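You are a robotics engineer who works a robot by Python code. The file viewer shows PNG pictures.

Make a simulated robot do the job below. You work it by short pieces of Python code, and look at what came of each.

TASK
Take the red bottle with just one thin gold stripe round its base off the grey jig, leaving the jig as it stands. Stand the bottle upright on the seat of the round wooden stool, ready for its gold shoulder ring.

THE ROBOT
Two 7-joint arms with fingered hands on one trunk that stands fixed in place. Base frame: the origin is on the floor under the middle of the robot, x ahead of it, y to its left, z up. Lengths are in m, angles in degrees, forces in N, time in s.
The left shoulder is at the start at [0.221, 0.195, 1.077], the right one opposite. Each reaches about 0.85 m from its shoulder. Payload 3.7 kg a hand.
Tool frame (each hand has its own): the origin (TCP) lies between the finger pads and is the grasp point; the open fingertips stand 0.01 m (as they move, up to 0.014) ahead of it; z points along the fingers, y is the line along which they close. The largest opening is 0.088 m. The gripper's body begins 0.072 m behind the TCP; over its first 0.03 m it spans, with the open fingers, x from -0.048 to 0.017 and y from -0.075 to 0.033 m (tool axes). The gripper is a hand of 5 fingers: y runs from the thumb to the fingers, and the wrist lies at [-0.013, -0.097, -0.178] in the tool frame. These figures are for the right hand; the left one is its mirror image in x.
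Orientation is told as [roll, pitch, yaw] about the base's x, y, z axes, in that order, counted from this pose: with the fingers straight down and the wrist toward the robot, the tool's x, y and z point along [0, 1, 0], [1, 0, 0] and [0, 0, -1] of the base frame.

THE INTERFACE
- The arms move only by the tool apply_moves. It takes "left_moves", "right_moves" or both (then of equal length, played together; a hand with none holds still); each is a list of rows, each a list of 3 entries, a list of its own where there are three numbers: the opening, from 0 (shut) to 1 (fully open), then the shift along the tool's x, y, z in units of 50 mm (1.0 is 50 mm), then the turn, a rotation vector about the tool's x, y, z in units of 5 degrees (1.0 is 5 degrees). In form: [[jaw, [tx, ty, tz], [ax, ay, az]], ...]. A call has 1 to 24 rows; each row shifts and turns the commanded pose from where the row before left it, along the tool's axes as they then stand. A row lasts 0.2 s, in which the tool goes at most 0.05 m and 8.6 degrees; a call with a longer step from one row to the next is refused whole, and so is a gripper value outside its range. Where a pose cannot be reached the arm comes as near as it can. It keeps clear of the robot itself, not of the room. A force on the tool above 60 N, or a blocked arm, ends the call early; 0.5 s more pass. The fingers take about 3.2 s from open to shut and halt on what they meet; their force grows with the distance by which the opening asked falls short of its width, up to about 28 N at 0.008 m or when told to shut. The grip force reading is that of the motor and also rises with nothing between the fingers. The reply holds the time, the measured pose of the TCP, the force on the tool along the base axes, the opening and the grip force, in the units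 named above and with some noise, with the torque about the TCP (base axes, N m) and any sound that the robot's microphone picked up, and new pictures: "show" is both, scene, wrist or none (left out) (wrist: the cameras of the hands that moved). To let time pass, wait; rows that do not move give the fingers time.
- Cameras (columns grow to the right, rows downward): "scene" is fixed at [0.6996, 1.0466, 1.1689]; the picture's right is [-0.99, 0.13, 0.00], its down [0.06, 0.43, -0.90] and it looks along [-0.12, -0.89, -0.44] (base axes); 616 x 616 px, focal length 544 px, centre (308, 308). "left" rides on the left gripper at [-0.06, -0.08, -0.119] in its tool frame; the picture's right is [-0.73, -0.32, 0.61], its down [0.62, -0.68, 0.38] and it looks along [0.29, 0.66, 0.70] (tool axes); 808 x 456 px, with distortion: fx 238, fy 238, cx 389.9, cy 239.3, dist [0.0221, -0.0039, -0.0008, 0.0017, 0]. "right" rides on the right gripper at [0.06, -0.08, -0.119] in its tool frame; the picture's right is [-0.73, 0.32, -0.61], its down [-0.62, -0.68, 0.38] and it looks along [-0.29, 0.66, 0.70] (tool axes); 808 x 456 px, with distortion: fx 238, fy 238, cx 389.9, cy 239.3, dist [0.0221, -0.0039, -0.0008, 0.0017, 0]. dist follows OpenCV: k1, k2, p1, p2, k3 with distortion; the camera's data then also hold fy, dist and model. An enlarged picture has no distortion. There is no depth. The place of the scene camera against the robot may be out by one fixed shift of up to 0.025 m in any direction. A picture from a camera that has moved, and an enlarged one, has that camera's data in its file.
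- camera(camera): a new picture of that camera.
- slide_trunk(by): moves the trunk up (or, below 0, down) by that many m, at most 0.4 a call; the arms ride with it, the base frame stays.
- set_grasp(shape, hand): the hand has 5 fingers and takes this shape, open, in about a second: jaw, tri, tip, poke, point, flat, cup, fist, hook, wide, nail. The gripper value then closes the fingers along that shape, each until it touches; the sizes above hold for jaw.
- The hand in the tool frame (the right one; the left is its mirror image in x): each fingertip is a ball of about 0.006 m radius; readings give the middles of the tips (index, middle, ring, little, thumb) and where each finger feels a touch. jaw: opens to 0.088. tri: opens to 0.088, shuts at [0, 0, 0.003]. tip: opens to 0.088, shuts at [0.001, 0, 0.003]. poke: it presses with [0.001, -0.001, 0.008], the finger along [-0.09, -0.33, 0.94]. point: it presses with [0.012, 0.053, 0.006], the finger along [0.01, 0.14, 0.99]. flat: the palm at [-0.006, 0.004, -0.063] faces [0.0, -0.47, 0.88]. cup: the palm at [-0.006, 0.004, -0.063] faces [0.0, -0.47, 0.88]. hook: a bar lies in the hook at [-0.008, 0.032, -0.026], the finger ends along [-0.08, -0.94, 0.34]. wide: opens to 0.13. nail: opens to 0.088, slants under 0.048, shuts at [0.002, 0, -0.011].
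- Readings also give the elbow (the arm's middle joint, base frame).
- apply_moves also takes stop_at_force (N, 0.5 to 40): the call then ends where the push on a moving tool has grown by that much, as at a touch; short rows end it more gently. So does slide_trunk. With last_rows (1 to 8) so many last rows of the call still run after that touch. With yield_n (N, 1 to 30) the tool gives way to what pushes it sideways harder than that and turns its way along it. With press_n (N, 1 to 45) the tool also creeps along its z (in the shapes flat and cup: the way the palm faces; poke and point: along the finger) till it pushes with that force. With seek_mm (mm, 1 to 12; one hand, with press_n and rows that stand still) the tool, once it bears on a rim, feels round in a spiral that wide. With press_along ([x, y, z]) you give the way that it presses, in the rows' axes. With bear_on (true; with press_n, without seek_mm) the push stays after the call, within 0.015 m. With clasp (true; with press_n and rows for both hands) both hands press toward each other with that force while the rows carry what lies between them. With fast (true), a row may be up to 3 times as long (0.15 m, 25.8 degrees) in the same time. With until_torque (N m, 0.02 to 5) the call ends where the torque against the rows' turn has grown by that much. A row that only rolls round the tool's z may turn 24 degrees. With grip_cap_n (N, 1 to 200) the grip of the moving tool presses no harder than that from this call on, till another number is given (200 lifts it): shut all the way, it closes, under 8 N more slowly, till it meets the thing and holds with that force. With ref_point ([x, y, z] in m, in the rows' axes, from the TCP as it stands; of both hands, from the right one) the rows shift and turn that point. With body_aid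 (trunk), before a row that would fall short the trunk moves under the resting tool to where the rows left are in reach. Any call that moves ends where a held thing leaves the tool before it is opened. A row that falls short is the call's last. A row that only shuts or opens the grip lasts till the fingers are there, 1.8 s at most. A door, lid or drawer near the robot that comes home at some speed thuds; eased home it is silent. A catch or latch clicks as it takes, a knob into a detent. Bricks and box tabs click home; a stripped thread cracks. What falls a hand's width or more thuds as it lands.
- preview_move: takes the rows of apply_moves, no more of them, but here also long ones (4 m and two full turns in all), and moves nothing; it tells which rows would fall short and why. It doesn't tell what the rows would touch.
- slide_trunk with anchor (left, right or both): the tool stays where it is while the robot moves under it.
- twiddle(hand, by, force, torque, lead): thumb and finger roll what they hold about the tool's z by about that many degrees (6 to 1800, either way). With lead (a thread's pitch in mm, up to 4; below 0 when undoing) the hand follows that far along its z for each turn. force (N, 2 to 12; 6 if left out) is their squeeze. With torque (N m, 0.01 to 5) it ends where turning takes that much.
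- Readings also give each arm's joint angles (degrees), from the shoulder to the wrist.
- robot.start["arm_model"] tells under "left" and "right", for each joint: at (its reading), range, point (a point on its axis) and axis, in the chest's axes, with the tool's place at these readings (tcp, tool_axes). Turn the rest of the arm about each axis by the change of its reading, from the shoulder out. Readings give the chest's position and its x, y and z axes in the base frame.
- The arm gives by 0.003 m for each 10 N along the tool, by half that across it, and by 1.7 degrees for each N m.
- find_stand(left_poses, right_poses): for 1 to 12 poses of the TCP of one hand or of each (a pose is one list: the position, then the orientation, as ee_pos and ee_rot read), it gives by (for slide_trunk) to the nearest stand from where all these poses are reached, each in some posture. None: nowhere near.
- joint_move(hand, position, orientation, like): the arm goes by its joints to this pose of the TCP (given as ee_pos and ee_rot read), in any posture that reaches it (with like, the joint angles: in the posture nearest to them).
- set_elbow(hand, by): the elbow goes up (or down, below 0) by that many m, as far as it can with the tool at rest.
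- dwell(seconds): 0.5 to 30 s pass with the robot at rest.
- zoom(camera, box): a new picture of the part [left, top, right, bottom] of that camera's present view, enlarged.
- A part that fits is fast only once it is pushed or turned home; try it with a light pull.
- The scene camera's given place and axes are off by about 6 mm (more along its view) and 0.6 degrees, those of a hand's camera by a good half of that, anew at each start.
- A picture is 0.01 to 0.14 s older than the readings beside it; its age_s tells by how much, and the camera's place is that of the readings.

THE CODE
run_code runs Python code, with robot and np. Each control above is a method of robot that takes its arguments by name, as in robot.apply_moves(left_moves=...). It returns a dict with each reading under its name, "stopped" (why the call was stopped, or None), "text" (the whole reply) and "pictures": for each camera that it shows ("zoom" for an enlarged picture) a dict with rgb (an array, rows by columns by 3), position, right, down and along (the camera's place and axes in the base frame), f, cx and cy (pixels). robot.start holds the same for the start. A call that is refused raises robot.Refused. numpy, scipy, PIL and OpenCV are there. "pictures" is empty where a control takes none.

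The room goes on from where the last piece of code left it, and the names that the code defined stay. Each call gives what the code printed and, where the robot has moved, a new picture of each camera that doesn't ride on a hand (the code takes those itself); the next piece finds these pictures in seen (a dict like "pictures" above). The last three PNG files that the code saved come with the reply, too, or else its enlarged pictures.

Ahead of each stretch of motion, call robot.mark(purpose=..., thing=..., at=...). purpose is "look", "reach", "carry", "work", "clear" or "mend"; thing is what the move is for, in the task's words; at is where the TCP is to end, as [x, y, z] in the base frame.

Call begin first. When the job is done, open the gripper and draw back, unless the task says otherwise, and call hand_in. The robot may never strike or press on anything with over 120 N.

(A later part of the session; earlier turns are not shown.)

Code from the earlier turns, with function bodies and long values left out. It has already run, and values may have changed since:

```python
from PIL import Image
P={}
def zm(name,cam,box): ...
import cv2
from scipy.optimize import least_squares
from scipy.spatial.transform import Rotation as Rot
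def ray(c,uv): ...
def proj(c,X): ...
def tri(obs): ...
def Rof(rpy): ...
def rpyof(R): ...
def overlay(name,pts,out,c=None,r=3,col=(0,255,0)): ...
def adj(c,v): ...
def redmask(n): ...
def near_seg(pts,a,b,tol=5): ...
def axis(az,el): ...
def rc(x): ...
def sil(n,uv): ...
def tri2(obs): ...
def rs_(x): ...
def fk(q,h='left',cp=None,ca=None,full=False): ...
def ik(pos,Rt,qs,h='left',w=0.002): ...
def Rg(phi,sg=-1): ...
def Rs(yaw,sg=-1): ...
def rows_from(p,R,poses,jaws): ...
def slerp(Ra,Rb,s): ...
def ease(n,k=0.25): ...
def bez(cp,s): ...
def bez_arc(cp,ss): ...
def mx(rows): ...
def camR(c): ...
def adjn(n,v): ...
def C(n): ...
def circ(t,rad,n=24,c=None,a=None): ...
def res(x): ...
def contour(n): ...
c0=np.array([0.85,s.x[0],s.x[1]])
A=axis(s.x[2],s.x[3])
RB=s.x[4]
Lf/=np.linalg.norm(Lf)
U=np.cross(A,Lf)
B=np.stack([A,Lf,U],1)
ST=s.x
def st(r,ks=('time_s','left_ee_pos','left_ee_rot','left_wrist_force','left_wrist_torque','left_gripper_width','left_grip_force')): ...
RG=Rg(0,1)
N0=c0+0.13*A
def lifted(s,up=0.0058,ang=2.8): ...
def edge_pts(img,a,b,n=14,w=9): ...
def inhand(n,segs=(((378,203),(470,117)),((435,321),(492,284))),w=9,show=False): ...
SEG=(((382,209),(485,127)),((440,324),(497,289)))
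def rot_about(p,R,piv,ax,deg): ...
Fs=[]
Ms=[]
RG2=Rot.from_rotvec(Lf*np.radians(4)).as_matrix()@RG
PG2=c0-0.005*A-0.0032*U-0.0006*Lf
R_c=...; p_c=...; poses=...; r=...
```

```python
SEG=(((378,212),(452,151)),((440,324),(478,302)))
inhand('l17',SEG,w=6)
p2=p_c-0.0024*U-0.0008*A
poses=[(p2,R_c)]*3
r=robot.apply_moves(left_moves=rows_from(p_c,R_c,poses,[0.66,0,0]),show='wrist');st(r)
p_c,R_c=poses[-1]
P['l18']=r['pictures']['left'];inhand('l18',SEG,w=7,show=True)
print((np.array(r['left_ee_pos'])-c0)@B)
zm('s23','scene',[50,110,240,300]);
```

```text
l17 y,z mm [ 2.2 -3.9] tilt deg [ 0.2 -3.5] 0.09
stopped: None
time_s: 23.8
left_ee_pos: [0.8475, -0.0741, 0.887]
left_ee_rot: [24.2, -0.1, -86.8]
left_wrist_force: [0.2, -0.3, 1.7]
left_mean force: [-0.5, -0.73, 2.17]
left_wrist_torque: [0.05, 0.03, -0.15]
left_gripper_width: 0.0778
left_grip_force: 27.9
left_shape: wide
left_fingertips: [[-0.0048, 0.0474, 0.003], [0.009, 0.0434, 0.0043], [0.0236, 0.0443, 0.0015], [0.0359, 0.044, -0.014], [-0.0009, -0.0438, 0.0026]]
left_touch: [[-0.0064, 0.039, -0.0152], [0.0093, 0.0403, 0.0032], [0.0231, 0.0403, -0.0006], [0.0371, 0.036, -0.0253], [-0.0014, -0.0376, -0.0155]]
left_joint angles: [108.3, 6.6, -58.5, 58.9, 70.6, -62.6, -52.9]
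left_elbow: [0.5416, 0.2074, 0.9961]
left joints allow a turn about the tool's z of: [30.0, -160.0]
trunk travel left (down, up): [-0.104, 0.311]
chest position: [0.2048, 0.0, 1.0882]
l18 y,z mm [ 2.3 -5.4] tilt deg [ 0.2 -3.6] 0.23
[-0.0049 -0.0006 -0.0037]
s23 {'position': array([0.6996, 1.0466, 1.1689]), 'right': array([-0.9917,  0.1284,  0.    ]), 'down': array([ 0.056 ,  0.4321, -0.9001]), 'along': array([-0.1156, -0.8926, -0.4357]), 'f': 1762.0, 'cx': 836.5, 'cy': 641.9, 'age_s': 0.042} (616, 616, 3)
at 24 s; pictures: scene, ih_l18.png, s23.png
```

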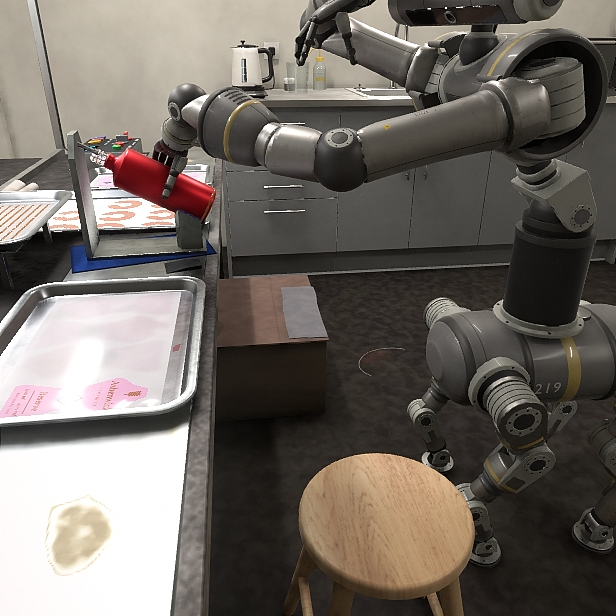

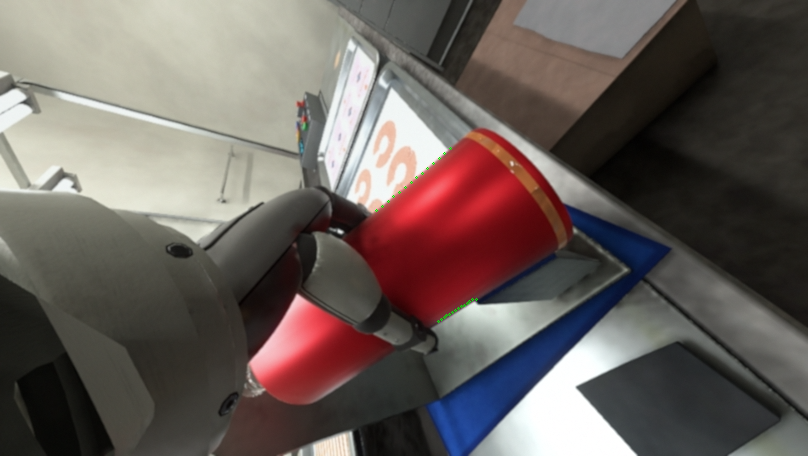

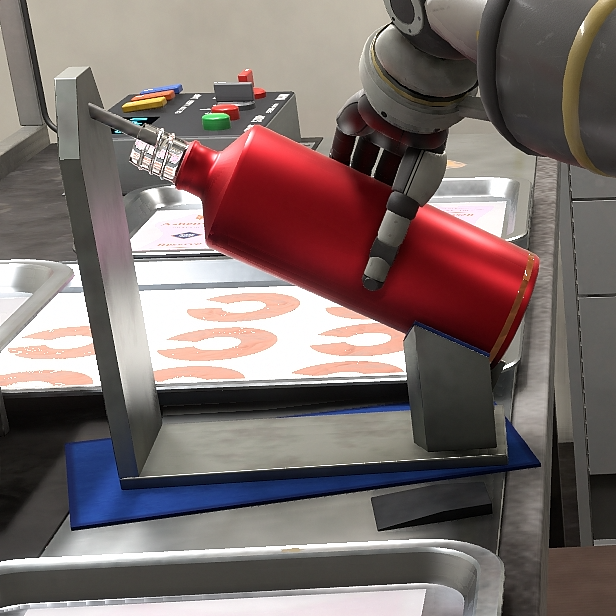

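```python
pg,Rgm=p_c.copy(),R_c.copy()
def lifted(s,up=0.0085,ang=2.6):
    Q=Rot.from_rotvec(Lf*np.radians(ang*s)).as_matrix()
    return N0+Q@(pg-N0)+s*(up*U+0.0012*A),Q@Rgm
poses=[lifted(s) for s in ease(6)];poses+=[poses[-1]]*3
r=robot.apply_moves(left_moves=rows_from(p_c,R_c,poses,0),stop_at_force=14,show='wrist') if robot.mark(purpose='carry',thing='red bottle, off the grey jig to the seat of the round wooden stool',at=[0.48,0.42,0.542]) or True else None
st(r)
p_c,R_c=poses[-1];print(p_c)
P['l19']=r['pictures']['left'];inhand('l19',SEG,w=10,show=True)
zm('s24','scene',[150,170,240,260]);zm('s25','scene',[65,125,135,195]);
```

```text
stopped: None
time_s: 26.0
left_ee_pos: [0.8431, -0.075, 0.8987]
left_ee_rot: [21.9, 0.1, -86.7]
left_wrist_force: [-0.1, -0.1, -5.4]
left_mean force: [-0.29, 0.33, -5.53]
left_wrist_torque: [0.0, 0.03, 0.0]
left_gripper_width: 0.0772
left_grip_force: 28.0
left_shape: wide
left_fingertips: [[-0.0051, 0.0464, 0.0028], [0.0092, 0.0426, 0.0046], [0.0236, 0.0443, 0.0015], [0.0359, 0.0497, -0.0179], [-0.0009, -0.0438, 0.0026]]
left_touch: [[-0.0066, 0.0388, -0.0122], [0.01, 0.04, 0.0028], [0.023, 0.0404, -0.0009], -, [-0.001, -0.037, -0.0125]]
left_joint angles: [109.8, 6.0, -57.7, 58.0, 72.1, -65.5, -52.1]
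left_elbow: [0.5478, 0.2055, 1.0009]
left joints allow a turn about the tool's z of: [30.0, -160.0]
trunk travel left (down, up): [-0.104, 0.311]
chest position: [0.2058, 0.0003, 1.0877]
[ 0.8416 -0.0745  0.8984]
l19 y,z mm [ 2.2 -4.2] tilt deg [-0.4 -5.5] 0.12
s24 {'position': array([0.6996, 1.0466, 1.1689]), 'right': array([-0.9917,  0.1284,  0.    ]), 'down': array([ 0.056 ,  0.4321, -0.9001]), 'along': array([-0.1156, -0.8926, -0.4357]), 'f': 3719.8, 'cx': 1081.4, 'cy': 944.5, 'age_s': 0.037} (616, 616, 3)
s25 {'position': array([0.6996, 1.0466, 1.1689]), 'right': array([-0.9917,  0.1284,  0.    ]), 'down': array([ 0.056 ,  0.4321, -0.9001]), 'along': array([-0.1156, -0.8926, -0.4357]), 'f': 4782.6, 'cx': 2138.4, 'cy': 1610.4, 'age_s': 0.037} (616, 616, 3)
at 26 s; pictures: scene, ih_l19.png, s24.png, s25.png
```

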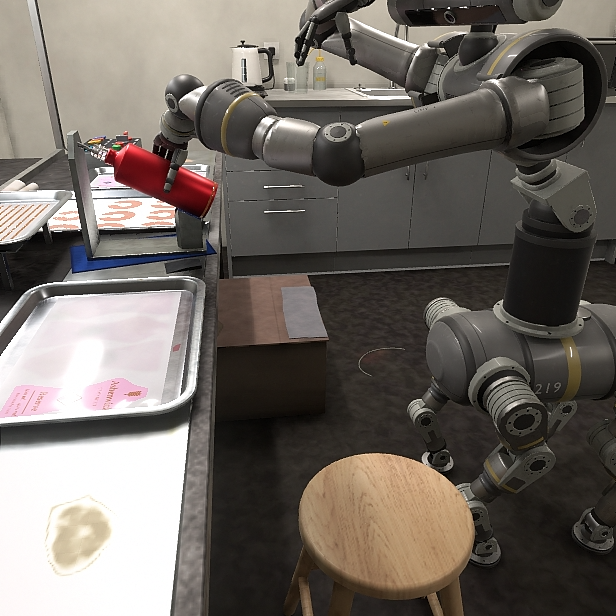

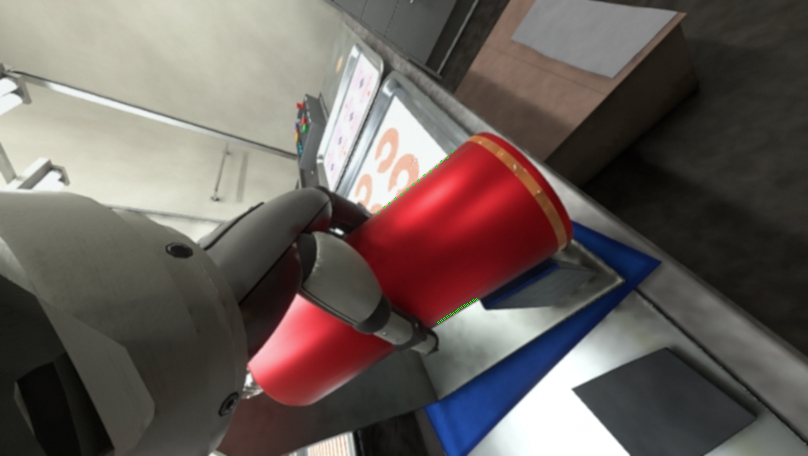

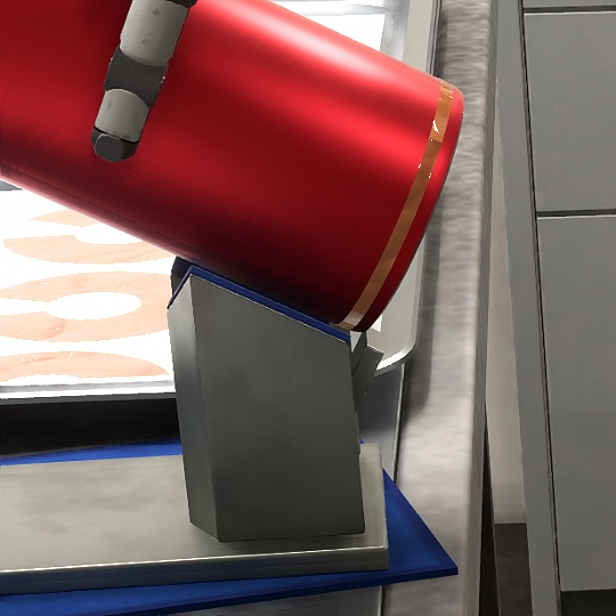

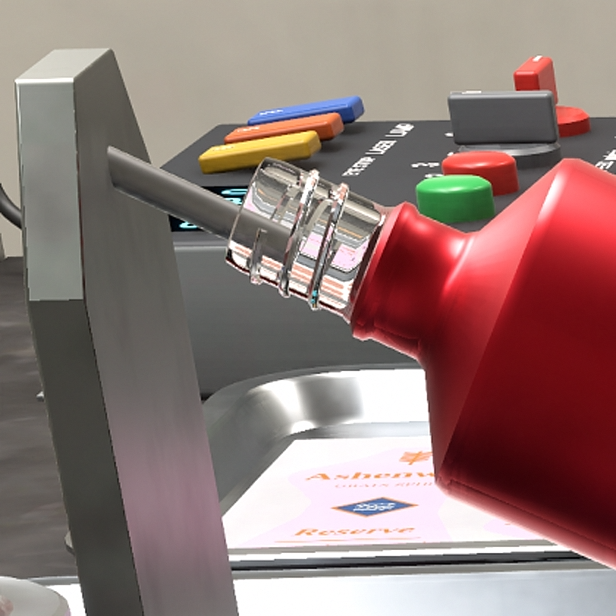

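```python
print(sil('s24',(463,94)),sil('s25',(264,156)),sil('s25',(224,257)))
poses=[]
for s in ease(4):
    p2,R2=rot_about(p_c,R_c,c0-0.02*A+0.012*U,Lf,1.5*s);poses.append((p2-0.007*s*A,R2))
poses+=[poses[-1]]*2
r=robot.apply_moves(left_moves=rows_from(p_c,R_c,poses,0),stop_at_force=4,show='wrist');st(r)
p_c,R_c=poses[-1];print(p_c)
P['l20']=r['pictures']['left'];inhand('l20',SEG,w=10)
zm('s26','scene',[150,170,240,260]);zm('s27','scene',[65,125,135,195]);zm('r10','right',[385,120,445,170]);
```

```text
[-0.0931 -0.05  ] [ 0.1486 -0.021 ] [0.1486 0.0025]
stopped: None
time_s: 27.4
left_ee_pos: [0.838, -0.0731, 0.8967]
left_ee_rot: [20.0, 0.0, -86.7]
left_wrist_force: [0.1, 0.5, -5.9]
left_mean force: [0.12, -0.15, -5.54]
left_wrist_torque: [0.01, -0.01, -0.01]
left_gripper_width: 0.078
left_grip_force: 27.5
left_shape: wide
left_fingertips: [[-0.0051, 0.0464, 0.0028], [0.0085, 0.0427, 0.0039], [0.0236, 0.0443, 0.0015], [0.0359, 0.0497, -0.0179], [0.0008, -0.0426, 0.0028]]
left_touch: [[-0.0053, 0.0391, -0.0121], [0.0091, 0.0404, 0.0028], [0.0225, 0.0417, -0.0012], -, [0.0006, -0.0373, -0.0133]]
left_joint angles: [109.4, 6.3, -57.5, 58.7, 72.7, -66.6, -51.3]
left_elbow: [0.5441, 0.2043, 0.9985]
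left joints allow a turn about the tool's z of: [30.0, -160.0]
trunk travel left (down, up): [-0.104, 0.311]
chest position: [0.2057, 0.0004, 1.0877]
[ 0.8356 -0.0748  0.8947]
l20 y,z mm [ 3.1 -3.2] tilt deg [ 3.4 -3.3] 0.36
s26 {'position': array([0.6996, 1.0466, 1.1689]), 'right': array([-0.9917,  0.1284,  0.    ]), 'down': array([ 0.056 ,  0.4321, -0.9001]), 'along': array([-0.1156, -0.8926, -0.4357]), 'f': 3719.8, 'cx': 1081.4, 'cy': 944.5, 'age_s': 0.034} (616, 616, 3)
s27 {'position': array([0.6996, 1.0466, 1.1689]), 'right': array([-0.9917,  0.1284,  0.    ]), 'down': array([ 0.056 ,  0.4321, -0.9001]), 'along': array([-0.1156, -0.8926, -0.4357]), 'f': 4782.6, 'cx': 2138.4, 'cy': 1610.4, 'age_s': 0.034} (616, 616, 3)
r10 {'position': array([ 0.4465, -0.001 ,  1.2414]), 'right': array([ 0.3234, -0.7256,  0.6075]), 'down': array([-0.6811, -0.6242, -0.3828]), 'along': array([ 0.6569, -0.2899, -0.696 ]), 'f': 2186.7, 'cx': 174.7, 'cy': 1089.1, 'age_s': 0.036} (455, 808, 3)
at 27 s; pictures: scene, s26.png, s27.png, r10.png
```

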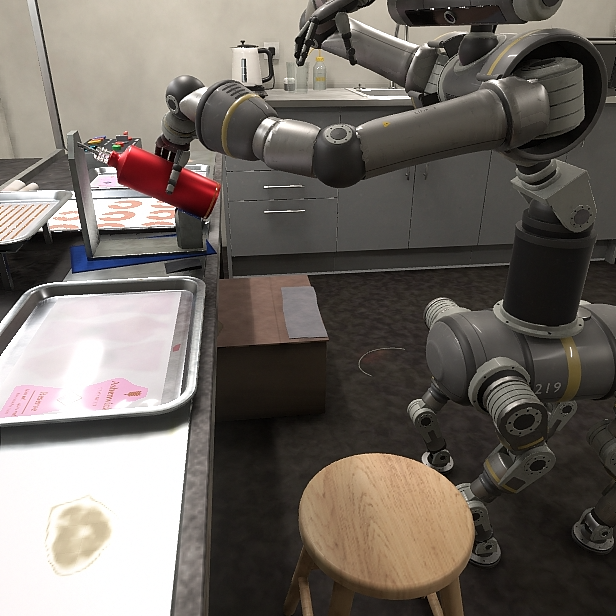

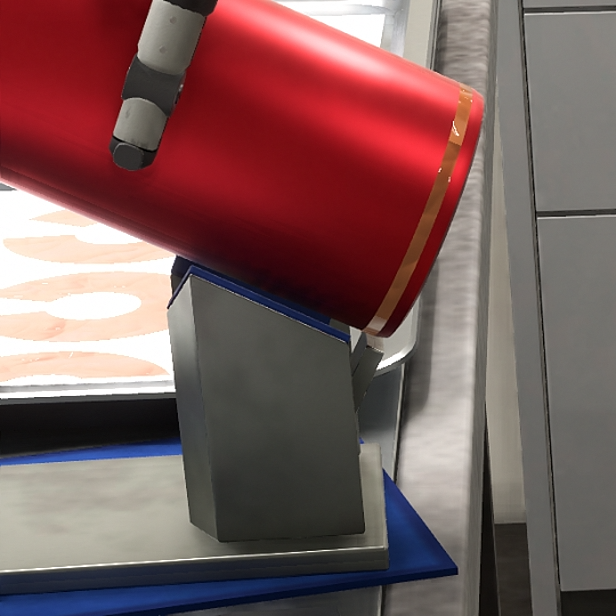

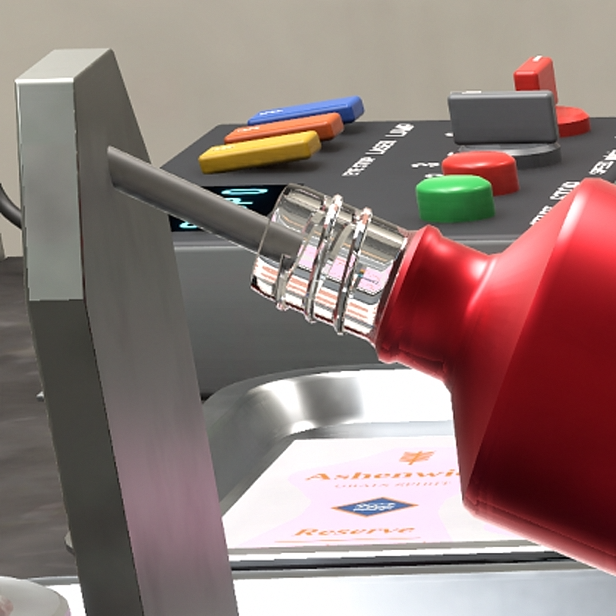

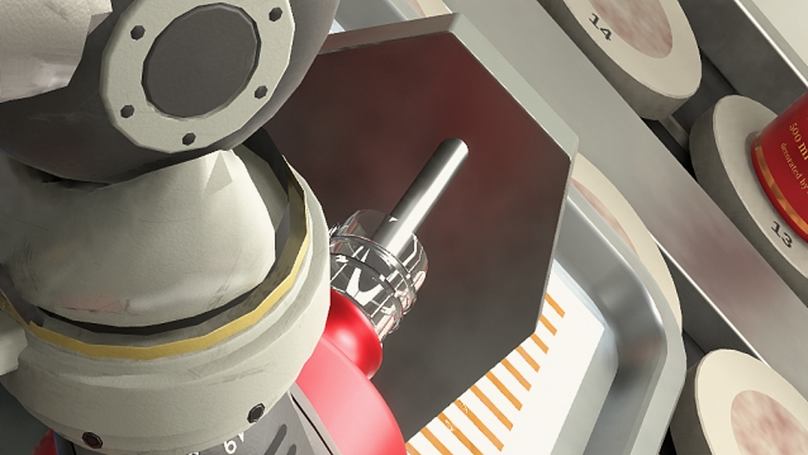

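```python
def inhand2(n,show=False):
    m=redmask(n).astype(np.uint8);m=cv2.morphologyEx(m,cv2.MORPH_OPEN,np.ones((5,5),np.uint8))
    cs,_=cv2.findContours(m,cv2.RETR_EXTERNAL,cv2.CHAIN_APPROX_NONE);c=max(cs,key=cv2.contourArea)[:,0].astype(float)
    segs=[]
    for a,b in SEG:
        q=near_seg(c,a,b,22);vx,vy,x0,y0=cv2.fitLine(q.astype(np.float32),cv2.DIST_L1,0,0.01,0.01).ravel()
        d=np.array([vx,vy]);o=np.array([x0,y0]);segs.append([o+d*((np.array(e)-o)@d) for e in(a,b)])
    return inhand(n,segs,w=4,show=show)
for n in('l17','l18','l19','l20'): ih=inhand2(n,show=n=='l20')
def onz(n,uv,z):
    o,d=ray(C(n),uv);return o+d*(z-o[2])/d[2]
print('table edge',[onz('s0',uv,0.758) for uv in[(222,160),(219,270),(214,450),(207,600)]])
RS=Rs(0,1)@Rot.from_rotvec([0,-np.radians(5.5),0]).as_matrix()
print('axis at stool',RS@np.array([1,0,-np.tan(np.radians(5.5))]))
def plan(yaw,n1=22,n2=24):
    RS=Rs(yaw,1)@Rot.from_rotvec([0,-np.radians(5.5),0]).as_matrix()
    p1=p_c-0.018*A+0.001*U
    cp=[p1,p1-0.03*A+0.09*U,np.array([0.76,-0.06,1.09]),np.array([0.55,0.15,0.98]),np.array([0.475,0.42,0.85]),np.array([0.475,0.42,0.585])]
    ss=ease(n1+n2,0.25);pts=bez_arc(cp,ss)
    sm=lambda x:(lambda t:t*t*(3-2*t))(np.clip(x,0,1))
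    RU=Rs(3,1)@Rot.from_rotvec([0,-np.radians(5.5),0]).as_matrix()
    return p1,[(p,Rot.from_euler('z',(yaw-3)*sm(s),degrees=True).as_matrix()@slerp(R_c,RU,sm((s-0.02)/0.55))) for p,s in zip(pts,ss)]
for yaw in(0,15):
    p1,poses=plan(yaw);q=np.array(r['left_joint angles'])
    for i,(p,R) in enumerate(poses):
        q,e=ik(p,R,q,w=0.03)
        ax_=R@np.array([0.995,0,-0.096]);rim=circ(-0.091,0.039,16,p,ax_)
        if i%3==0: print(i,p,np.round(q),round(e,2),'low rim',rim[np.argmin(rim[:,2])],'el',round(np.degrees(np.arcsin(ax_[2]))))
    print(mx(rows_from(p1,R_c,poses,0)),robot.preview_move(left_moves=rows_from(p_c,R_c,[(p1,R_c)]+poses[1::2],0))['text'])
```

```text
l17 y,z mm [ 2.2 -3.9] tilt deg [ 0.1 -3.5] 0.09
l18 y,z mm [ 2.3 -5.4] tilt deg [ 0.2 -3.6] 0.16
l19 y,z mm [ 2.1 -4.2] tilt deg [-0.4 -5.5] 0.12
l20 y,z mm [ 3.  -3.3] tilt deg [ 2.8 -3.8] 0.21
table edge [array([ 0.7583, -1.0195,  0.758 ]), array([0.7493, 0.0535, 0.758 ]), array([0.7451, 0.573 , 0.758 ]), array([0.7458, 0.7514, 0.758 ])]
axis at stool [-0.      0.      1.0046]
0 [ 0.8185 -0.0758  0.8878] [107.   9. -58.  65.  71. -66. -47.] 0.01 low rim [ 0.7535 -0.0797  0.8132] el 26
3 [ 0.8074 -0.0761  0.8999] [108.  10. -59.  69.  71. -68. -44.] 0.0 low rim [ 0.7424 -0.08    0.8254] el 26
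6 [ 0.7864 -0.0728  0.9291] [109.  13. -58.  77.  70. -70. -38.] 0.0 low rim [ 0.7228 -0.0766  0.8534] el 27
9 [ 0.7537 -0.0516  0.9685] [109.  19. -57.  92.  68. -73. -32.] 0.0 low rim [ 0.6972 -0.0548  0.8873] el 32
12 [0.7072 0.     0.9895] [106.  31. -55. 114.  61. -72. -27.] 0.0 low rim [ 0.668  -0.002   0.8986] el 43
15 [0.6625 0.0606 0.9836] [ 97.  47. -52. 134.  49. -65. -26.] 0.01 low rim [0.6478 0.0599 0.8858] el 58
18 [0.6224 0.1213 0.9632] [ 81.  66. -49. 144.  34. -44. -28.] 1.2 low rim [0.633  0.1218 0.8648] el 73
21 [0.5865 0.1807 0.9332] [ 39.  86. -29. 144. -36. -18.  22.] 2.23 low rim [0.6166 0.1819 0.8389] el 84
24 [0.5548 0.2381 0.8955] [ 34. 102. -47. 144. -84. -40.  61.] 0.01 low rim [0.5936 0.2379 0.8045] el 88
27 [0.5274 0.2922 0.8504] [  29.  105.  -56.  135. -103.  -52.   75.] 0.01 low rim [0.4884 0.2922 0.7594] el 88
30 [0.5049 0.3412 0.7973] [  24.  101.  -60.  122. -114.  -60.   83.] 0.0 low rim [0.4659 0.3411 0.7063] el 88
33 [0.4883 0.3817 0.7358] [  22.   92.  -61.  107. -123.  -65.   90.] 0.0 low rim [0.4493 0.3817 0.6448] el 88
36 [0.4789 0.4076 0.6725] [  23.   81.  -61.   91. -131.  -67.   96.] 0.0 low rim [0.44   0.4076 0.5816] el 88
39 [0.4757 0.4176 0.6244] [  26.   72.  -63.   78. -136.  -70.  101.] 0.0 low rim [0.4368 0.4176 0.5334] el 88
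42 [0.475  0.4198 0.5949] [  28.   67.  -64.   70. -139.  -72.  103.] 0.0 low rim [0.4361 0.4198 0.5039] el 88
45 [0.475 0.42  0.585] [  30.   65.  -65.   67. -140.  -73.  104.] 0.0 low rim [0.436 0.42  0.494] el 88
(np.float64(25.2237769231477), np.float64(5.070825548821508)) left hand would fall short: row 11, 12, 13, 14, 15, 16, 17, 18 (row 11: joint 4 at its end (1 is at the shoulder); short by 0.045 m and 9.0 degrees; another posture of the arm reaches the last pose; with body_aid the robot looks for a place from which the rows are in reach)
left fingertips at the last pose, as now bent (base frame): [[0.479, 0.373, 0.581], [0.481, 0.376, 0.595], [0.478, 0.375, 0.609], [0.463, 0.37, 0.624], [0.479, 0.462, 0.587]]
0 [ 0.8185 -0.0758  0.8878] [107.   9. -58.  65.  71. -66. -47.] 0.01 low rim [ 0.7535 -0.0797  0.8132] el 26
3 [ 0.8074 -0.0761  0.8999] [108.  10. -59.  69.  71. -68. -44.] 0.0 low rim [ 0.7424 -0.08    0.8254] el 26
6 [ 0.7864 -0.0728  0.9291] [109.  13. -58.  77.  70. -70. -38.] 0.0 low rim [ 0.7228 -0.0767  0.8534] el 27
9 [ 0.7537 -0.0516  0.9685] [109.  19. -57.  92.  67. -73. -31.] 0.0 low rim [ 0.6972 -0.0555  0.8873] el 32
12 [0.7072 0.     0.9895] [106.  31. -56. 114.  60. -73. -25.] 0.0 low rim [ 0.6681 -0.0032  0.8986] el 43
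15 [0.6625 0.0606 0.9836] [ 98.  46. -54. 134.  46. -68. -22.] 0.01 low rim [0.6478 0.0591 0.8858] el 58
18 [0.6224 0.1213 0.9632] [ 84.  64. -51. 144.  29. -50. -23.] 1.94 low rim [0.6329 0.1228 0.8648] el 73
21 [0.5865 0.1807 0.9332] [ 39.  81. -30. 144. -29. -24.  13.] 3.54 low rim [0.6162 0.186  0.8389] el 84
24 [0.5548 0.2381 0.8955] [ 27.  97. -41. 144. -76. -45.  51.] 1.6 low rim [0.5911 0.2519 0.8045] el 88
27 [0.5274 0.2922 0.8504] [ 22. 103. -51. 140. -87. -57.  59.] 0.01 low rim [0.4914 0.2771 0.7594] el 88
30 [0.5049 0.3412 0.7973] [ 18.  99. -56. 128. -97. -63.  68.] 0.0 low rim [0.469  0.3261 0.7063] el 88
33 [0.4883 0.3817 0.7358] [  16.   91.  -58.  114. -105.  -66.   75.] 0.0 low rim [0.4524 0.3666 0.6448] el 88
36 [0.4789 0.4076 0.6725] [  17.   81.  -58.   99. -113.  -66.   82.] 0.0 low rim [0.443  0.3925 0.5816] el 88
39 [0.4757 0.4176 0.6244] [  20.   72.  -59.   87. -118.  -66.   87.] 0.0 low rim [0.4398 0.4025 0.5334] el 88
42 [0.475  0.4198 0.5949] [  22.   67.  -60.   79. -121.  -67.   90.] 0.0 low rim [0.4391 0.4048 0.5039] el 88
45 [0.475 0.42  0.585] [  23.   65.  -61.   77. -122.  -67.   91.] 0.0 low rim [0.4391 0.4049 0.494 ] el 88
(np.float64(25.223776923147696), np.float64(5.084320142959796)) left hand would fall short: row 11, 12, 13, 14, 15, 16, 17, 18, 19, 20, 21, 22, 23 (row 11: joint 4 at its end (1 is at the shoulder); short by 0.052 m and 10.0 degrees; another posture of the arm reaches the last pose; with body_aid the robot looks for a place from which the rows are in reach)
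left fingertips at the last pose, as now bent (base frame): [[0.491, 0.376, 0.581], [0.492, 0.379, 0.595], [0.49, 0.378, 0.609], [0.476, 0.369, 0.624], [0.468, 0.462, 0.587]]
at 27 s; pictures: scene, ih_l20.png
```

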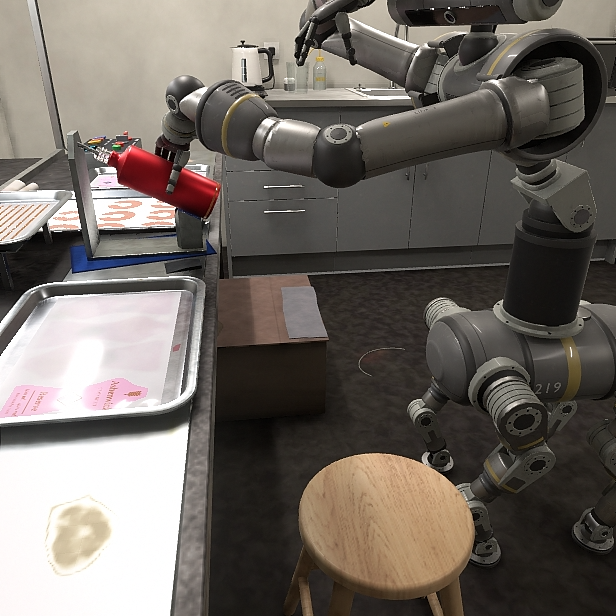

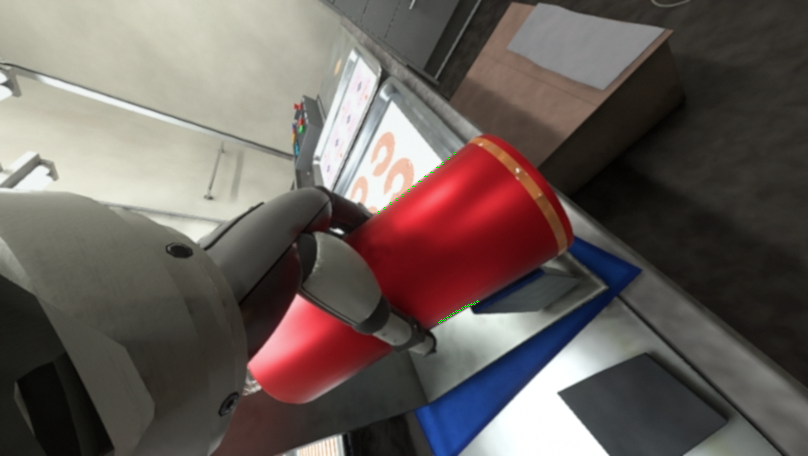

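```python
sm=lambda x:(lambda t:t*t*(3-2*t))(np.clip(x,0,1))
TIL=Rot.from_rotvec([0,-np.radians(5.5),0]).as_matrix()
def plan(yaw,n=36,end=(0.475,0.42,0.58),rs=0.7):
    p1=p_c-0.018*A+0.001*U
    cp=[p1,p1-0.02*A+0.09*U,np.array([0.74,-0.03,1.0]),np.array([0.66,0.2,0.74]),np.array([end[0]+0.01,end[1]-0.01,0.70]),np.array(end)]
    ss=ease(n,0.25);pts=bez_arc(cp,ss)
    RU=Rs(3,1)@TIL
    return p1,[(p,Rot.from_euler('z',(yaw-3)*sm(s),degrees=True).as_matrix()@slerp(R_c,RU,sm((s-0.0)/rs))) for p,s in zip(pts,ss)]
for yaw in(-15,0,15,30):
    p1,poses=plan(yaw);q=np.array(r['left_joint angles']);print('yaw',yaw)
    for i,(p,R) in enumerate(poses):
        q,e=ik(p,R,q,w=0.03)
        ax_=R@np.array([0.9954,0,-0.0958]);rim=circ(-0.091,0.039,16,p,ax_)
        if i%3==2: print(i,p,np.round(q),round(e,2),'low rim',rim[np.argmin(rim[:,2])],'el',round(np.degrees(np.arcsin(min(1,ax_[2])))))
    print(mx(rows_from(p1,R_c,poses,0)),robot.preview_move(left_moves=rows_from(p_c,R_c,[(p1,R_c)]+poses[1::2]+[(poses[-1][0]-[0,0,0.05],poses[-1][1])],0))['text'])
```

```text
yaw -15
2 [ 0.8103 -0.0758  0.8975] [107.  10. -58.  68.  71. -67. -45.] 0.0 low rim [ 0.7454 -0.0796  0.8228] el 26
5 [ 0.7821 -0.0647  0.9248] [108.  14. -58.  80.  69. -70. -38.] 0.0 low rim [ 0.7197 -0.068   0.848 ] el 28
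8 [ 0.7416 -0.0113  0.9215] [102.  27. -57. 101.  65. -68. -35.] 0.0 low rim [ 0.6893 -0.0131  0.8374] el 35
11 [0.7052 0.0547 0.887 ] [ 90.  43. -56. 118.  55. -56. -38.] 0.01 low rim [0.6733 0.0548 0.7933] el 48
14 [0.6707 0.1185 0.8465] [ 73.  60. -54. 128.  41. -33. -43.] 0.01 low rim [0.6645 0.1187 0.7477] el 63
17 [0.6357 0.1808 0.8045] [ 43.  69. -38. 126.  21.  -6. -45.] 0.02 low rim [0.6536 0.1788 0.7071] el 77
20 [0.5993 0.2421 0.762 ] [ 17.  69. -22. 116.  18.  21. -55.] 0.01 low rim [0.6331 0.2354 0.6692] el 87
23 [0.5613 0.302  0.7189] [  9.  71. -21. 103.  17.  41. -58.] 0.0 low rim [0.5974 0.2871 0.6279] el 90
26 [0.5221 0.3592 0.6734] [  9.  69. -24.  88.  12.  57. -57.] 0.01 low rim [0.5581 0.3443 0.5824] el 90
29 [0.4906 0.4012 0.6286] [ 13.  63. -29.  71.   6.  70. -55.] 0.01 low rim [0.5267 0.3863 0.5376] el 90
32 [0.477  0.4178 0.5935] [ 20.  57. -32.  57.   2.  78. -54.] 0.01 low rim [0.5131 0.4029 0.5025] el 90
35 [0.475 0.42  0.58 ] [ 23.  55. -33.  52.  -0.  81. -54.] 0.0 low rim [0.511  0.4051 0.489 ] el 90
(np.float64(27.659637277387937), np.float64(5.175158524606067)) every row is in reach
left fingertips at the last pose, as now bent (base frame): [[0.467, 0.374, 0.526], [0.47, 0.377, 0.539], [0.467, 0.377, 0.554], [0.451, 0.376, 0.568], [0.491, 0.46, 0.532]]
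yaw 0
2 [ 0.8103 -0.0758  0.8975] [107.  10. -58.  68.  71. -67. -45.] 0.0 low rim [ 0.7454 -0.0796  0.8228] el 26
5 [ 0.7821 -0.0647  0.9248] [108.  14. -58.  80.  69. -70. -38.] 0.0 low rim [ 0.7197 -0.0683  0.848 ] el 28
8 [ 0.7416 -0.0113  0.9215] [102.  27. -57. 101.  64. -68. -33.] 0.0 low rim [ 0.6893 -0.0141  0.8374] el 35
11 [0.7052 0.0547 0.887 ] [ 90.  43. -56. 119.  52. -58. -34.] 0.01 low rim [0.6733 0.0532 0.7933] el 48
14 [0.6707 0.1185 0.8465] [ 72.  58. -53. 130.  31. -38. -33.] 0.01 low rim [0.6645 0.1182 0.7477] el 63
17 [0.6357 0.1808 0.8045] [ 37.  64. -32. 129.   2. -15. -28.] 0.02 low rim [0.6537 0.1814 0.7071] el 77
20 [0.5993 0.2421 0.762 ] [  8.  54.  -8. 121.  -8.   9. -36.] 0.01 low rim [0.6337 0.243  0.6692] el 87
23 [0.5613 0.302  0.7189] [ -2.  50.   1. 110.  -8.  28. -41.] 0.0 low rim [0.6003 0.302  0.6279] el 90
26 [0.5221 0.3592 0.6734] [ -5.  49.   4.  96.  -8.  43. -44.] 0.0 low rim [0.5611 0.3592 0.5824] el 90
29 [0.4906 0.4012 0.6286] [ -2.  47.   1.  81.  -8.  56. -46.] 0.0 low rim [0.5296 0.4012 0.5376] el 90
32 [0.477  0.4178 0.5935] [  4.  44.  -2.  70. -10.  64. -47.] 0.0 low rim [0.516  0.4178 0.5025] el 90
35 [0.475 0.42  0.58 ] [  7.  43.  -4.  65. -11.  66. -48.] 0.0 low rim [0.514 0.42  0.489] el 90
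(np.float64(27.659637277387937), np.float64(5.093955646558156)) every row is in reach
left fingertips at the last pose, as now bent (base frame): [[0.479, 0.374, 0.526], [0.481, 0.377, 0.54], [0.479, 0.376, 0.554], [0.463, 0.371, 0.569], [0.48, 0.463, 0.532]]
yaw 15
2 [ 0.8103 -0.0758  0.8975] [107.  10. -58.  68.  71. -67. -45.] 0.0 low rim [ 0.7454 -0.0797  0.8228] el 26
5 [ 0.7821 -0.0647  0.9248] [108.  14. -58.  80.  69. -70. -38.] 0.0 low rim [ 0.7197 -0.0685  0.848 ] el 28
8 [ 0.7416 -0.0113  0.9215] [102.  27. -58. 101.  63. -69. -32.] 0.0 low rim [ 0.6894 -0.0151  0.8374] el 35
11 [0.7052 0.0547 0.887 ] [ 90.  42. -57. 120.  48. -59. -29.] 0.01 low rim [0.6734 0.0517 0.7933] el 48
14 [0.6707 0.1185 0.8465] [ 72.  56. -54. 131.  23. -44. -26.] 0.01 low rim [0.6645 0.1178 0.7477] el 63
17 [0.6357 0.1808 0.8045] [ 39.  62. -36. 132. -13. -26. -14.] 0.02 low rim [0.6534 0.184  0.7071] el 77
20 [0.5993 0.2421 0.762 ] [  7.  46.  -6. 125. -34.  -2. -16.] 0.01 low rim [0.6327 0.2506 0.6692] el 87
23 [0.5613 0.302  0.7189] [ -2.  33.   8. 115. -34.  19. -23.] 0.01 low rim [0.5974 0.3168 0.6279] el 90
26 [0.5221 0.3592 0.6734] [ -5.  28.  15. 104. -31.  34. -29.] 0.0 low rim [0.5581 0.3741 0.5824] el 90
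29 [0.4906 0.4012 0.6286] [ -3.  26.  18.  90. -29.  46. -34.] 0.0 low rim [0.5267 0.4161 0.5376] el 90
32 [0.477  0.4178 0.5935] [  1.  25.  18.  79. -28.  53. -37.] 0.0 low rim [0.5131 0.4327 0.5025] el 90
35 [0.475 0.42  0.58 ] [  2.  25.  17.  75. -28.  56. -39.] 0.0 low rim [0.511  0.4349 0.489 ] el 90
(np.float64(27.659637277387937), np.float64(5.121933168103043)) every row is in reach
left fingertips at the last pose, as now bent (base frame): [[0.491, 0.376, 0.526], [0.493, 0.379, 0.54], [0.49, 0.378, 0.554], [0.476, 0.369, 0.569], [0.469, 0.462, 0.532]]
yaw 30
2 [ 0.8103 -0.0758  0.8975] [107.  10. -59.  68.  71. -67. -45.] 0.0 low rim [ 0.7454 -0.0797  0.8228] el 26
5 [ 0.7821 -0.0647  0.9248] [108.  14. -58.  81.  69. -70. -37.] 0.0 low rim [ 0.7197 -0.0688  0.848 ] el 28
8 [ 0.7416 -0.0113  0.9215] [102.  27. -58. 102.  62. -69. -30.] 0.0 low rim [ 0.6895 -0.0161  0.8374] el 35
11 [0.7052 0.0547 0.887 ] [ 91.  42. -57. 121.  45. -61. -25.] 0.01 low rim [0.6736 0.0502 0.7933] el 48
14 [0.6707 0.1185 0.8465] [ 72.  54. -55. 132.  16. -50. -19.] 0.01 low rim [0.6646 0.1173 0.7477] el 63
17 [0.6357 0.1808 0.8045] [ 46.  61. -46. 134. -22. -38.  -4.] 0.02 low rim [0.6528 0.1865 0.7071] el 77
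20 [0.5993 0.2421 0.762 ] [ 21.  62. -33. 127. -64. -34.  22.] 0.02 low rim [0.63   0.2577 0.6692] el 87
23 [0.5613 0.302  0.7189] [ 11.  66. -33. 119. -87. -43.  45.] 0.01 low rim [0.5974 0.3168 0.6279] el 90
26 [0.5221 0.3592 0.6734] [  7.  67. -36. 109. -98. -52.  60.] 0.01 low rim [0.5581 0.374  0.5824] el 90
29 [0.4906 0.4012 0.6286] [   7.   65.  -39.   97. -106.  -58.   71.] 0.0 low rim [0.5267 0.416  0.5376] el 90
32 [0.477  0.4178 0.5935] [  10.   60.  -42.   87. -111.  -60.   78.] 0.0 low rim [0.5131 0.4326 0.5025] el 90
35 [0.475 0.42  0.58 ] [  11.   58.  -43.   83. -113.  -61.   80.] 0.0 low rim [0.5111 0.4348 0.489 ] el 90
(np.float64(27.659637277387937), np.float64(5.266246507842576)) every row is in reach
left fingertips at the last pose, as now bent (base frame): [[0.502, 0.381, 0.526], [0.502, 0.385, 0.54], [0.5, 0.383, 0.554], [0.489, 0.371, 0.568], [0.458, 0.458, 0.532]]
at 27 s; pictures: scene
```

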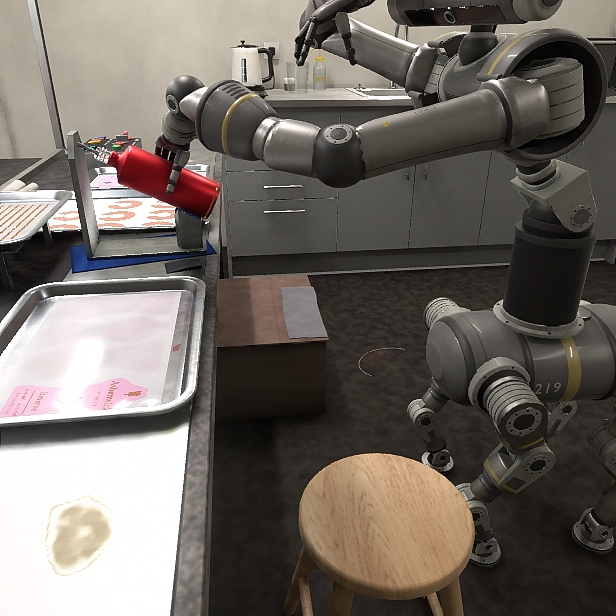

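```python
robot.mark(purpose='carry',thing='red bottle, off the grey jig to the seat of the round wooden stool',at=[0.484,0.405,0.541])
poses=[(p_c+s*(-0.019*A+0.0015*U+0.001*Lf),R_c) for s in ease(4)]
r=robot.apply_moves(left_moves=rows_from(p_c,R_c,poses,0),stop_at_force=4,show='wrist');st(r)
p_c,R_c=poses[-1];print(p_c)
P['l21']=r['pictures']['left'];inhand2('l21',True)
zm('s28','scene',[50,110,240,300]);
```

```text
stopped: None
time_s: 29.5
left_ee_pos: [0.8196, -0.0759, 0.889]
left_ee_rot: [20.1, 0.0, -86.7]
left_wrist_force: [0.1, 0.8, -5.2]
left_wrist_torque: [-0.01, -0.07, 0.02]
left_gripper_width: 0.0787
left_grip_force: 28.2
left_shape: wide
left_fingertips: [[-0.0051, 0.0464, 0.0028], [0.0085, 0.0427, 0.0039], [0.0224, 0.0429, 0.0011], [0.0363, 0.0467, -0.0162], [0.0003, -0.0449, 0.0034]]
left_touch: [[-0.0067, 0.038, -0.013], [0.0086, 0.0394, 0.0046], [0.0237, 0.0397, -0.0007], -, [-0.0004, -0.0383, -0.0136]]
left_joint angles: [107.2, 8.5, -58.1, 65.4, 70.9, -66.7, -47.1]
left_elbow: [0.5408, 0.2188, 0.9846]
left joints allow a turn about the tool's z of: [40.0, -160.0]
trunk travel left (down, up): [-0.104, 0.311]
chest position: [0.2057, 0.0003, 1.0877]
[ 0.8181 -0.0749  0.887 ]
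l21 y,z mm [ 2.2 -3.3] tilt deg [ 4.8 -2.2] 0.17
s28 {'position': array([0.6996, 1.0466, 1.1689]), 'right': array([-0.9917,  0.1284,  0.    ]), 'down': array([ 0.056 ,  0.4321, -0.9001]), 'along': array([-0.1156, -0.8926, -0.4357]), 'f': 1762.0, 'cx': 836.5, 'cy': 641.9, 'age_s': 0.047} (616, 616, 3)
at 29 s; pictures: scene, ih_l21.png, s28.png
```

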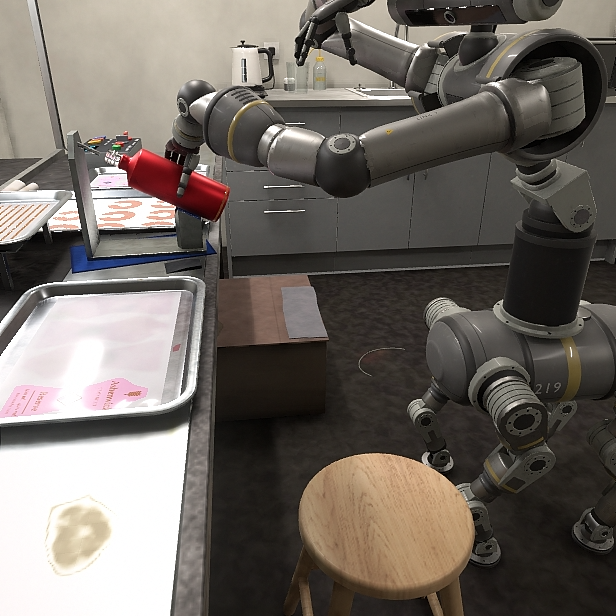

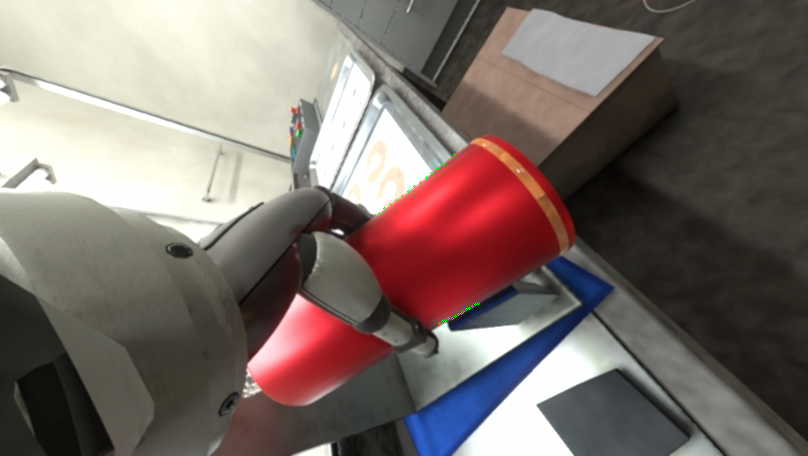

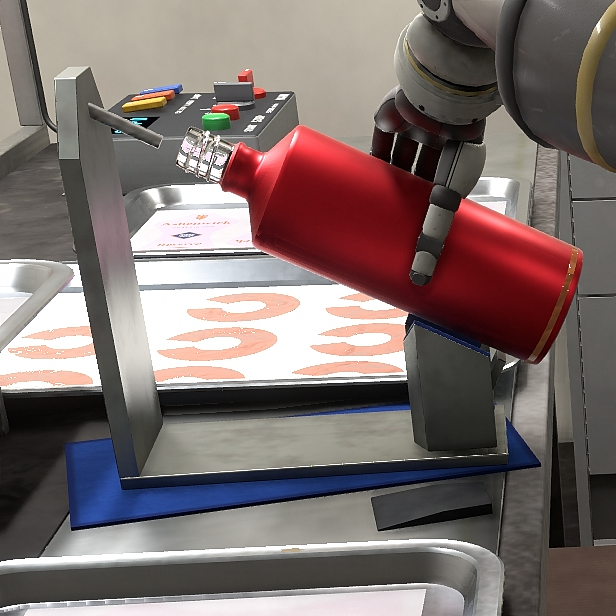

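```python
TIL=Rot.from_rotvec([0,-np.radians(5.5),0]).as_matrix()@Rot.from_rotvec([0,0,-np.radians(2)]).as_matrix()
end=np.array([0.484,0.405,0.578]);yaw=-4
cp=[p_c,p_c-0.02*A+0.09*U,np.array([0.74,-0.03,1.0]),np.array([0.66,0.2,0.74]),np.array([end[0]+0.01,end[1]-0.01,0.70]),end]
ss=ease(24,0.25);pts=bez_arc(cp,ss);RU=Rs(3,1)@TIL
print(RU@np.array([1,np.tan(np.radians(2)),-np.tan(np.radians(5.5))]))
poses=[(p,Rot.from_euler('z',(yaw-3)*sm(s),degrees=True).as_matrix()@slerp(R_c,RU,sm(s/0.72))) for p,s in zip(pts,ss)]
rows=rows_from(p_c,R_c,poses,0);print(mx(rows))
pv=robot.preview_move(left_moves=rows);print(pv['text'])
if 'every row is in reach' in pv['text']:
    r=robot.apply_moves(left_moves=rows,show='wrist');st(r)
    p_c,R_c=poses[-1];print(p_c,rpyof(R_c))
    P['l22']=r['pictures']['left'];Image.fromarray(P['l22']['rgb']).save('l22.png')
    zm('s29','scene',[260,310,560,610])
    P['r11']=robot.camera(camera='right')['pictures']['right'];Image.fromarray(P['r11']['rgb']).save('r11.png')
```

```text
[0.0001 0.     1.0052]
(np.float64(40.700737730720604), np.float64(7.447258148435463))
every row is in reach
left fingertips at the last pose, as now bent (base frame): [[0.485, 0.358, 0.576], [0.487, 0.362, 0.589], [0.486, 0.362, 0.603], [0.47, 0.36, 0.618], [0.491, 0.448, 0.577]]
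stopped: None
time_s: 34.7
left_ee_pos: [0.4843, 0.4043, 0.5788]
left_ee_rot: [84.4, -2.2, -93.4]
left_wrist_force: [0.6, 0.7, -6.2]
left_wrist_torque: [0.01, -0.02, 0.0]
left_gripper_width: 0.0778
left_grip_force: 27.9
left_shape: wide
left_fingertips: [[-0.0052, 0.0462, 0.0028], [0.0085, 0.0427, 0.0039], [0.0224, 0.0429, 0.0011], [0.0358, 0.0495, -0.0169], [-0.0007, -0.0443, 0.0022]]
left_touch: [[-0.0062, 0.0381, -0.013], [0.0089, 0.0388, 0.0051], [0.0231, 0.0404, -0.0007], -, [-0.0005, -0.038, -0.0138]]
left_joint angles: [9.7, 42.0, -4.3, 63.5, -15.0, 68.8, -44.4]
left_elbow: [0.1375, 0.4174, 0.8421]
left joints allow a turn about the tool's z of: [270.0, -210.0]
trunk travel left (down, up): [-0.104, 0.311]
chest position: [0.2053, 0.0007, 1.088]
[0.484 0.405 0.578] [ 84.4967  -1.9908 -93.8082]
s29 {'position': array([0.6996, 1.0466, 1.1689]), 'right': array([-0.9917,  0.1284,  0.    ]), 'down': array([ 0.056 ,  0.4321, -0.9001]), 'along': array([-0.1156, -0.8926, -0.4357]), 'f': 1115.9, 'cx': 98.6, 'cy': -4.1, 'age_s': 0.053} (616, 616, 3)
at 35 s; pictures: scene, l22.png, s29.png, r11.png
```

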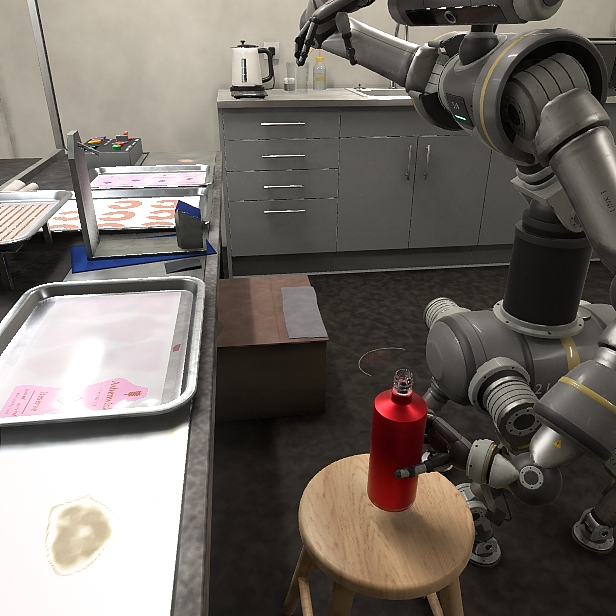

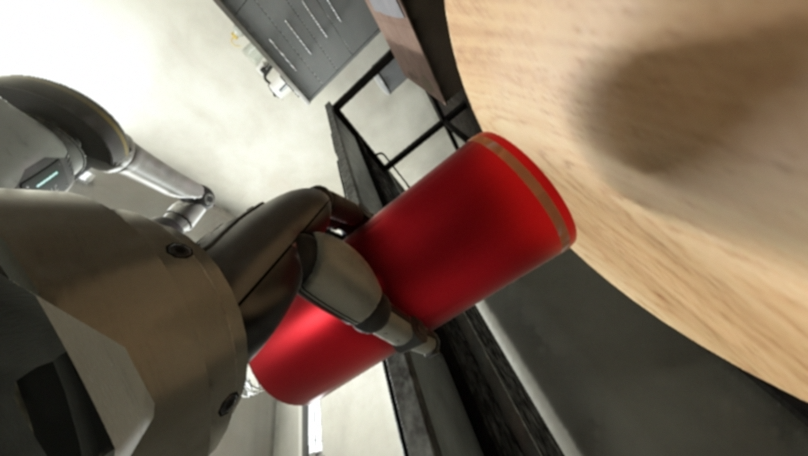

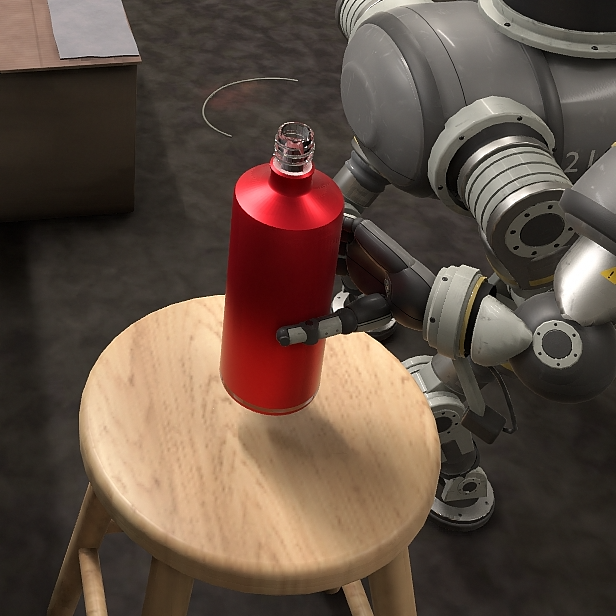

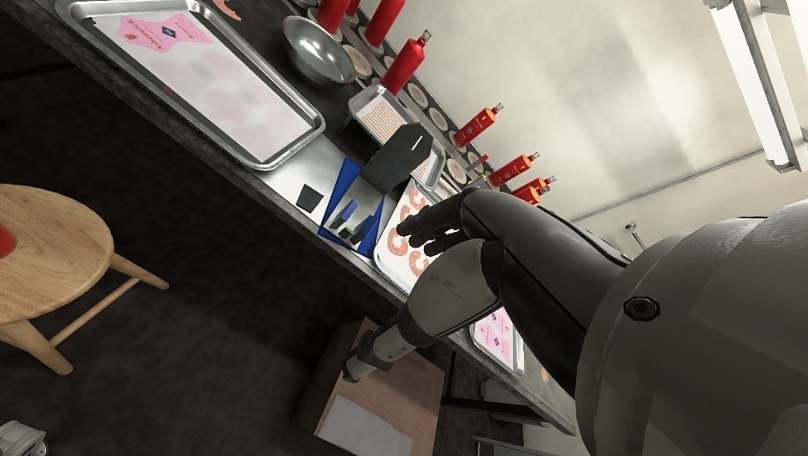

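```python
def fit_up(obs,x0=(0.484,0.405,0,0)):
    rs=[]
    for n,a,b,w in obs:
        rs+=[ray(C(n),p) for p in edge_pts(P[n]['rgb'],a,b,w=w)]
    def f(x):
        c=np.array([x[0],x[1],0.578]);a=np.array([x[2],x[3],1]);r=[]
        for o,d in rs:
            nn=np.cross(a,d);nn/=np.linalg.norm(nn);r.append(abs((c-o)@nn)-0.0385)
        return np.array(r)*1000
    s=least_squares(f,x0,loss='soft_l1',f_scale=0.3);print(s.x[:2],np.degrees(s.x[2:]),np.round(s.fun.reshape(-1,14).mean(1),2),np.std(s.fun));return s.x
x=fit_up([('s29',(233,205),(221,365),6),('s29',(343,220),(331,305),6),('s29',(326,348),(321,380),5),('l22',(375,215),(460,148),7),('l22',(448,321),(555,256),7),('l22',(320,397),(385,360),7),('l22',(260,347),(293,302),7)])
cb=np.array([x[0],x[1],0.578]);ab=np.array([x[2],x[3],1]);ab/=np.linalg.norm(ab)
for n,uv in [('l22',(483,131)),('l22',(576,240))]:
    o,d=ray(C(n),uv);nn=np.cross(ab,d);nn/=np.linalg.norm(nn);print(np.linalg.solve(np.stack([ab,-d,nn],1),o-cb))
model=np.vstack([circ(-0.090,RB,24,cb,ab),circ(0.094,RB,24,cb,ab),circ(0.1515,0.012,12,cb,ab),circ(0,ST[3],90,np.array([ST[0],ST[1],ST[2]]),np.array([0,0,1.]))])
overlay('s29',model,'s29.png',C('s29'),1);overlay('l22',model,'l22.png',C('l22'),1)
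```

```text
[0.482  0.4071] [1.3102 3.6535] [  0.9    1.34   0.16  -0.18  -0.32  -4.22 -13.18] 5.079172725079156
[-0.0956  0.1525 -0.0369]
[-0.0936  0.1513  0.039 ]
at 35 s; pictures: s29.png, l22.png
```

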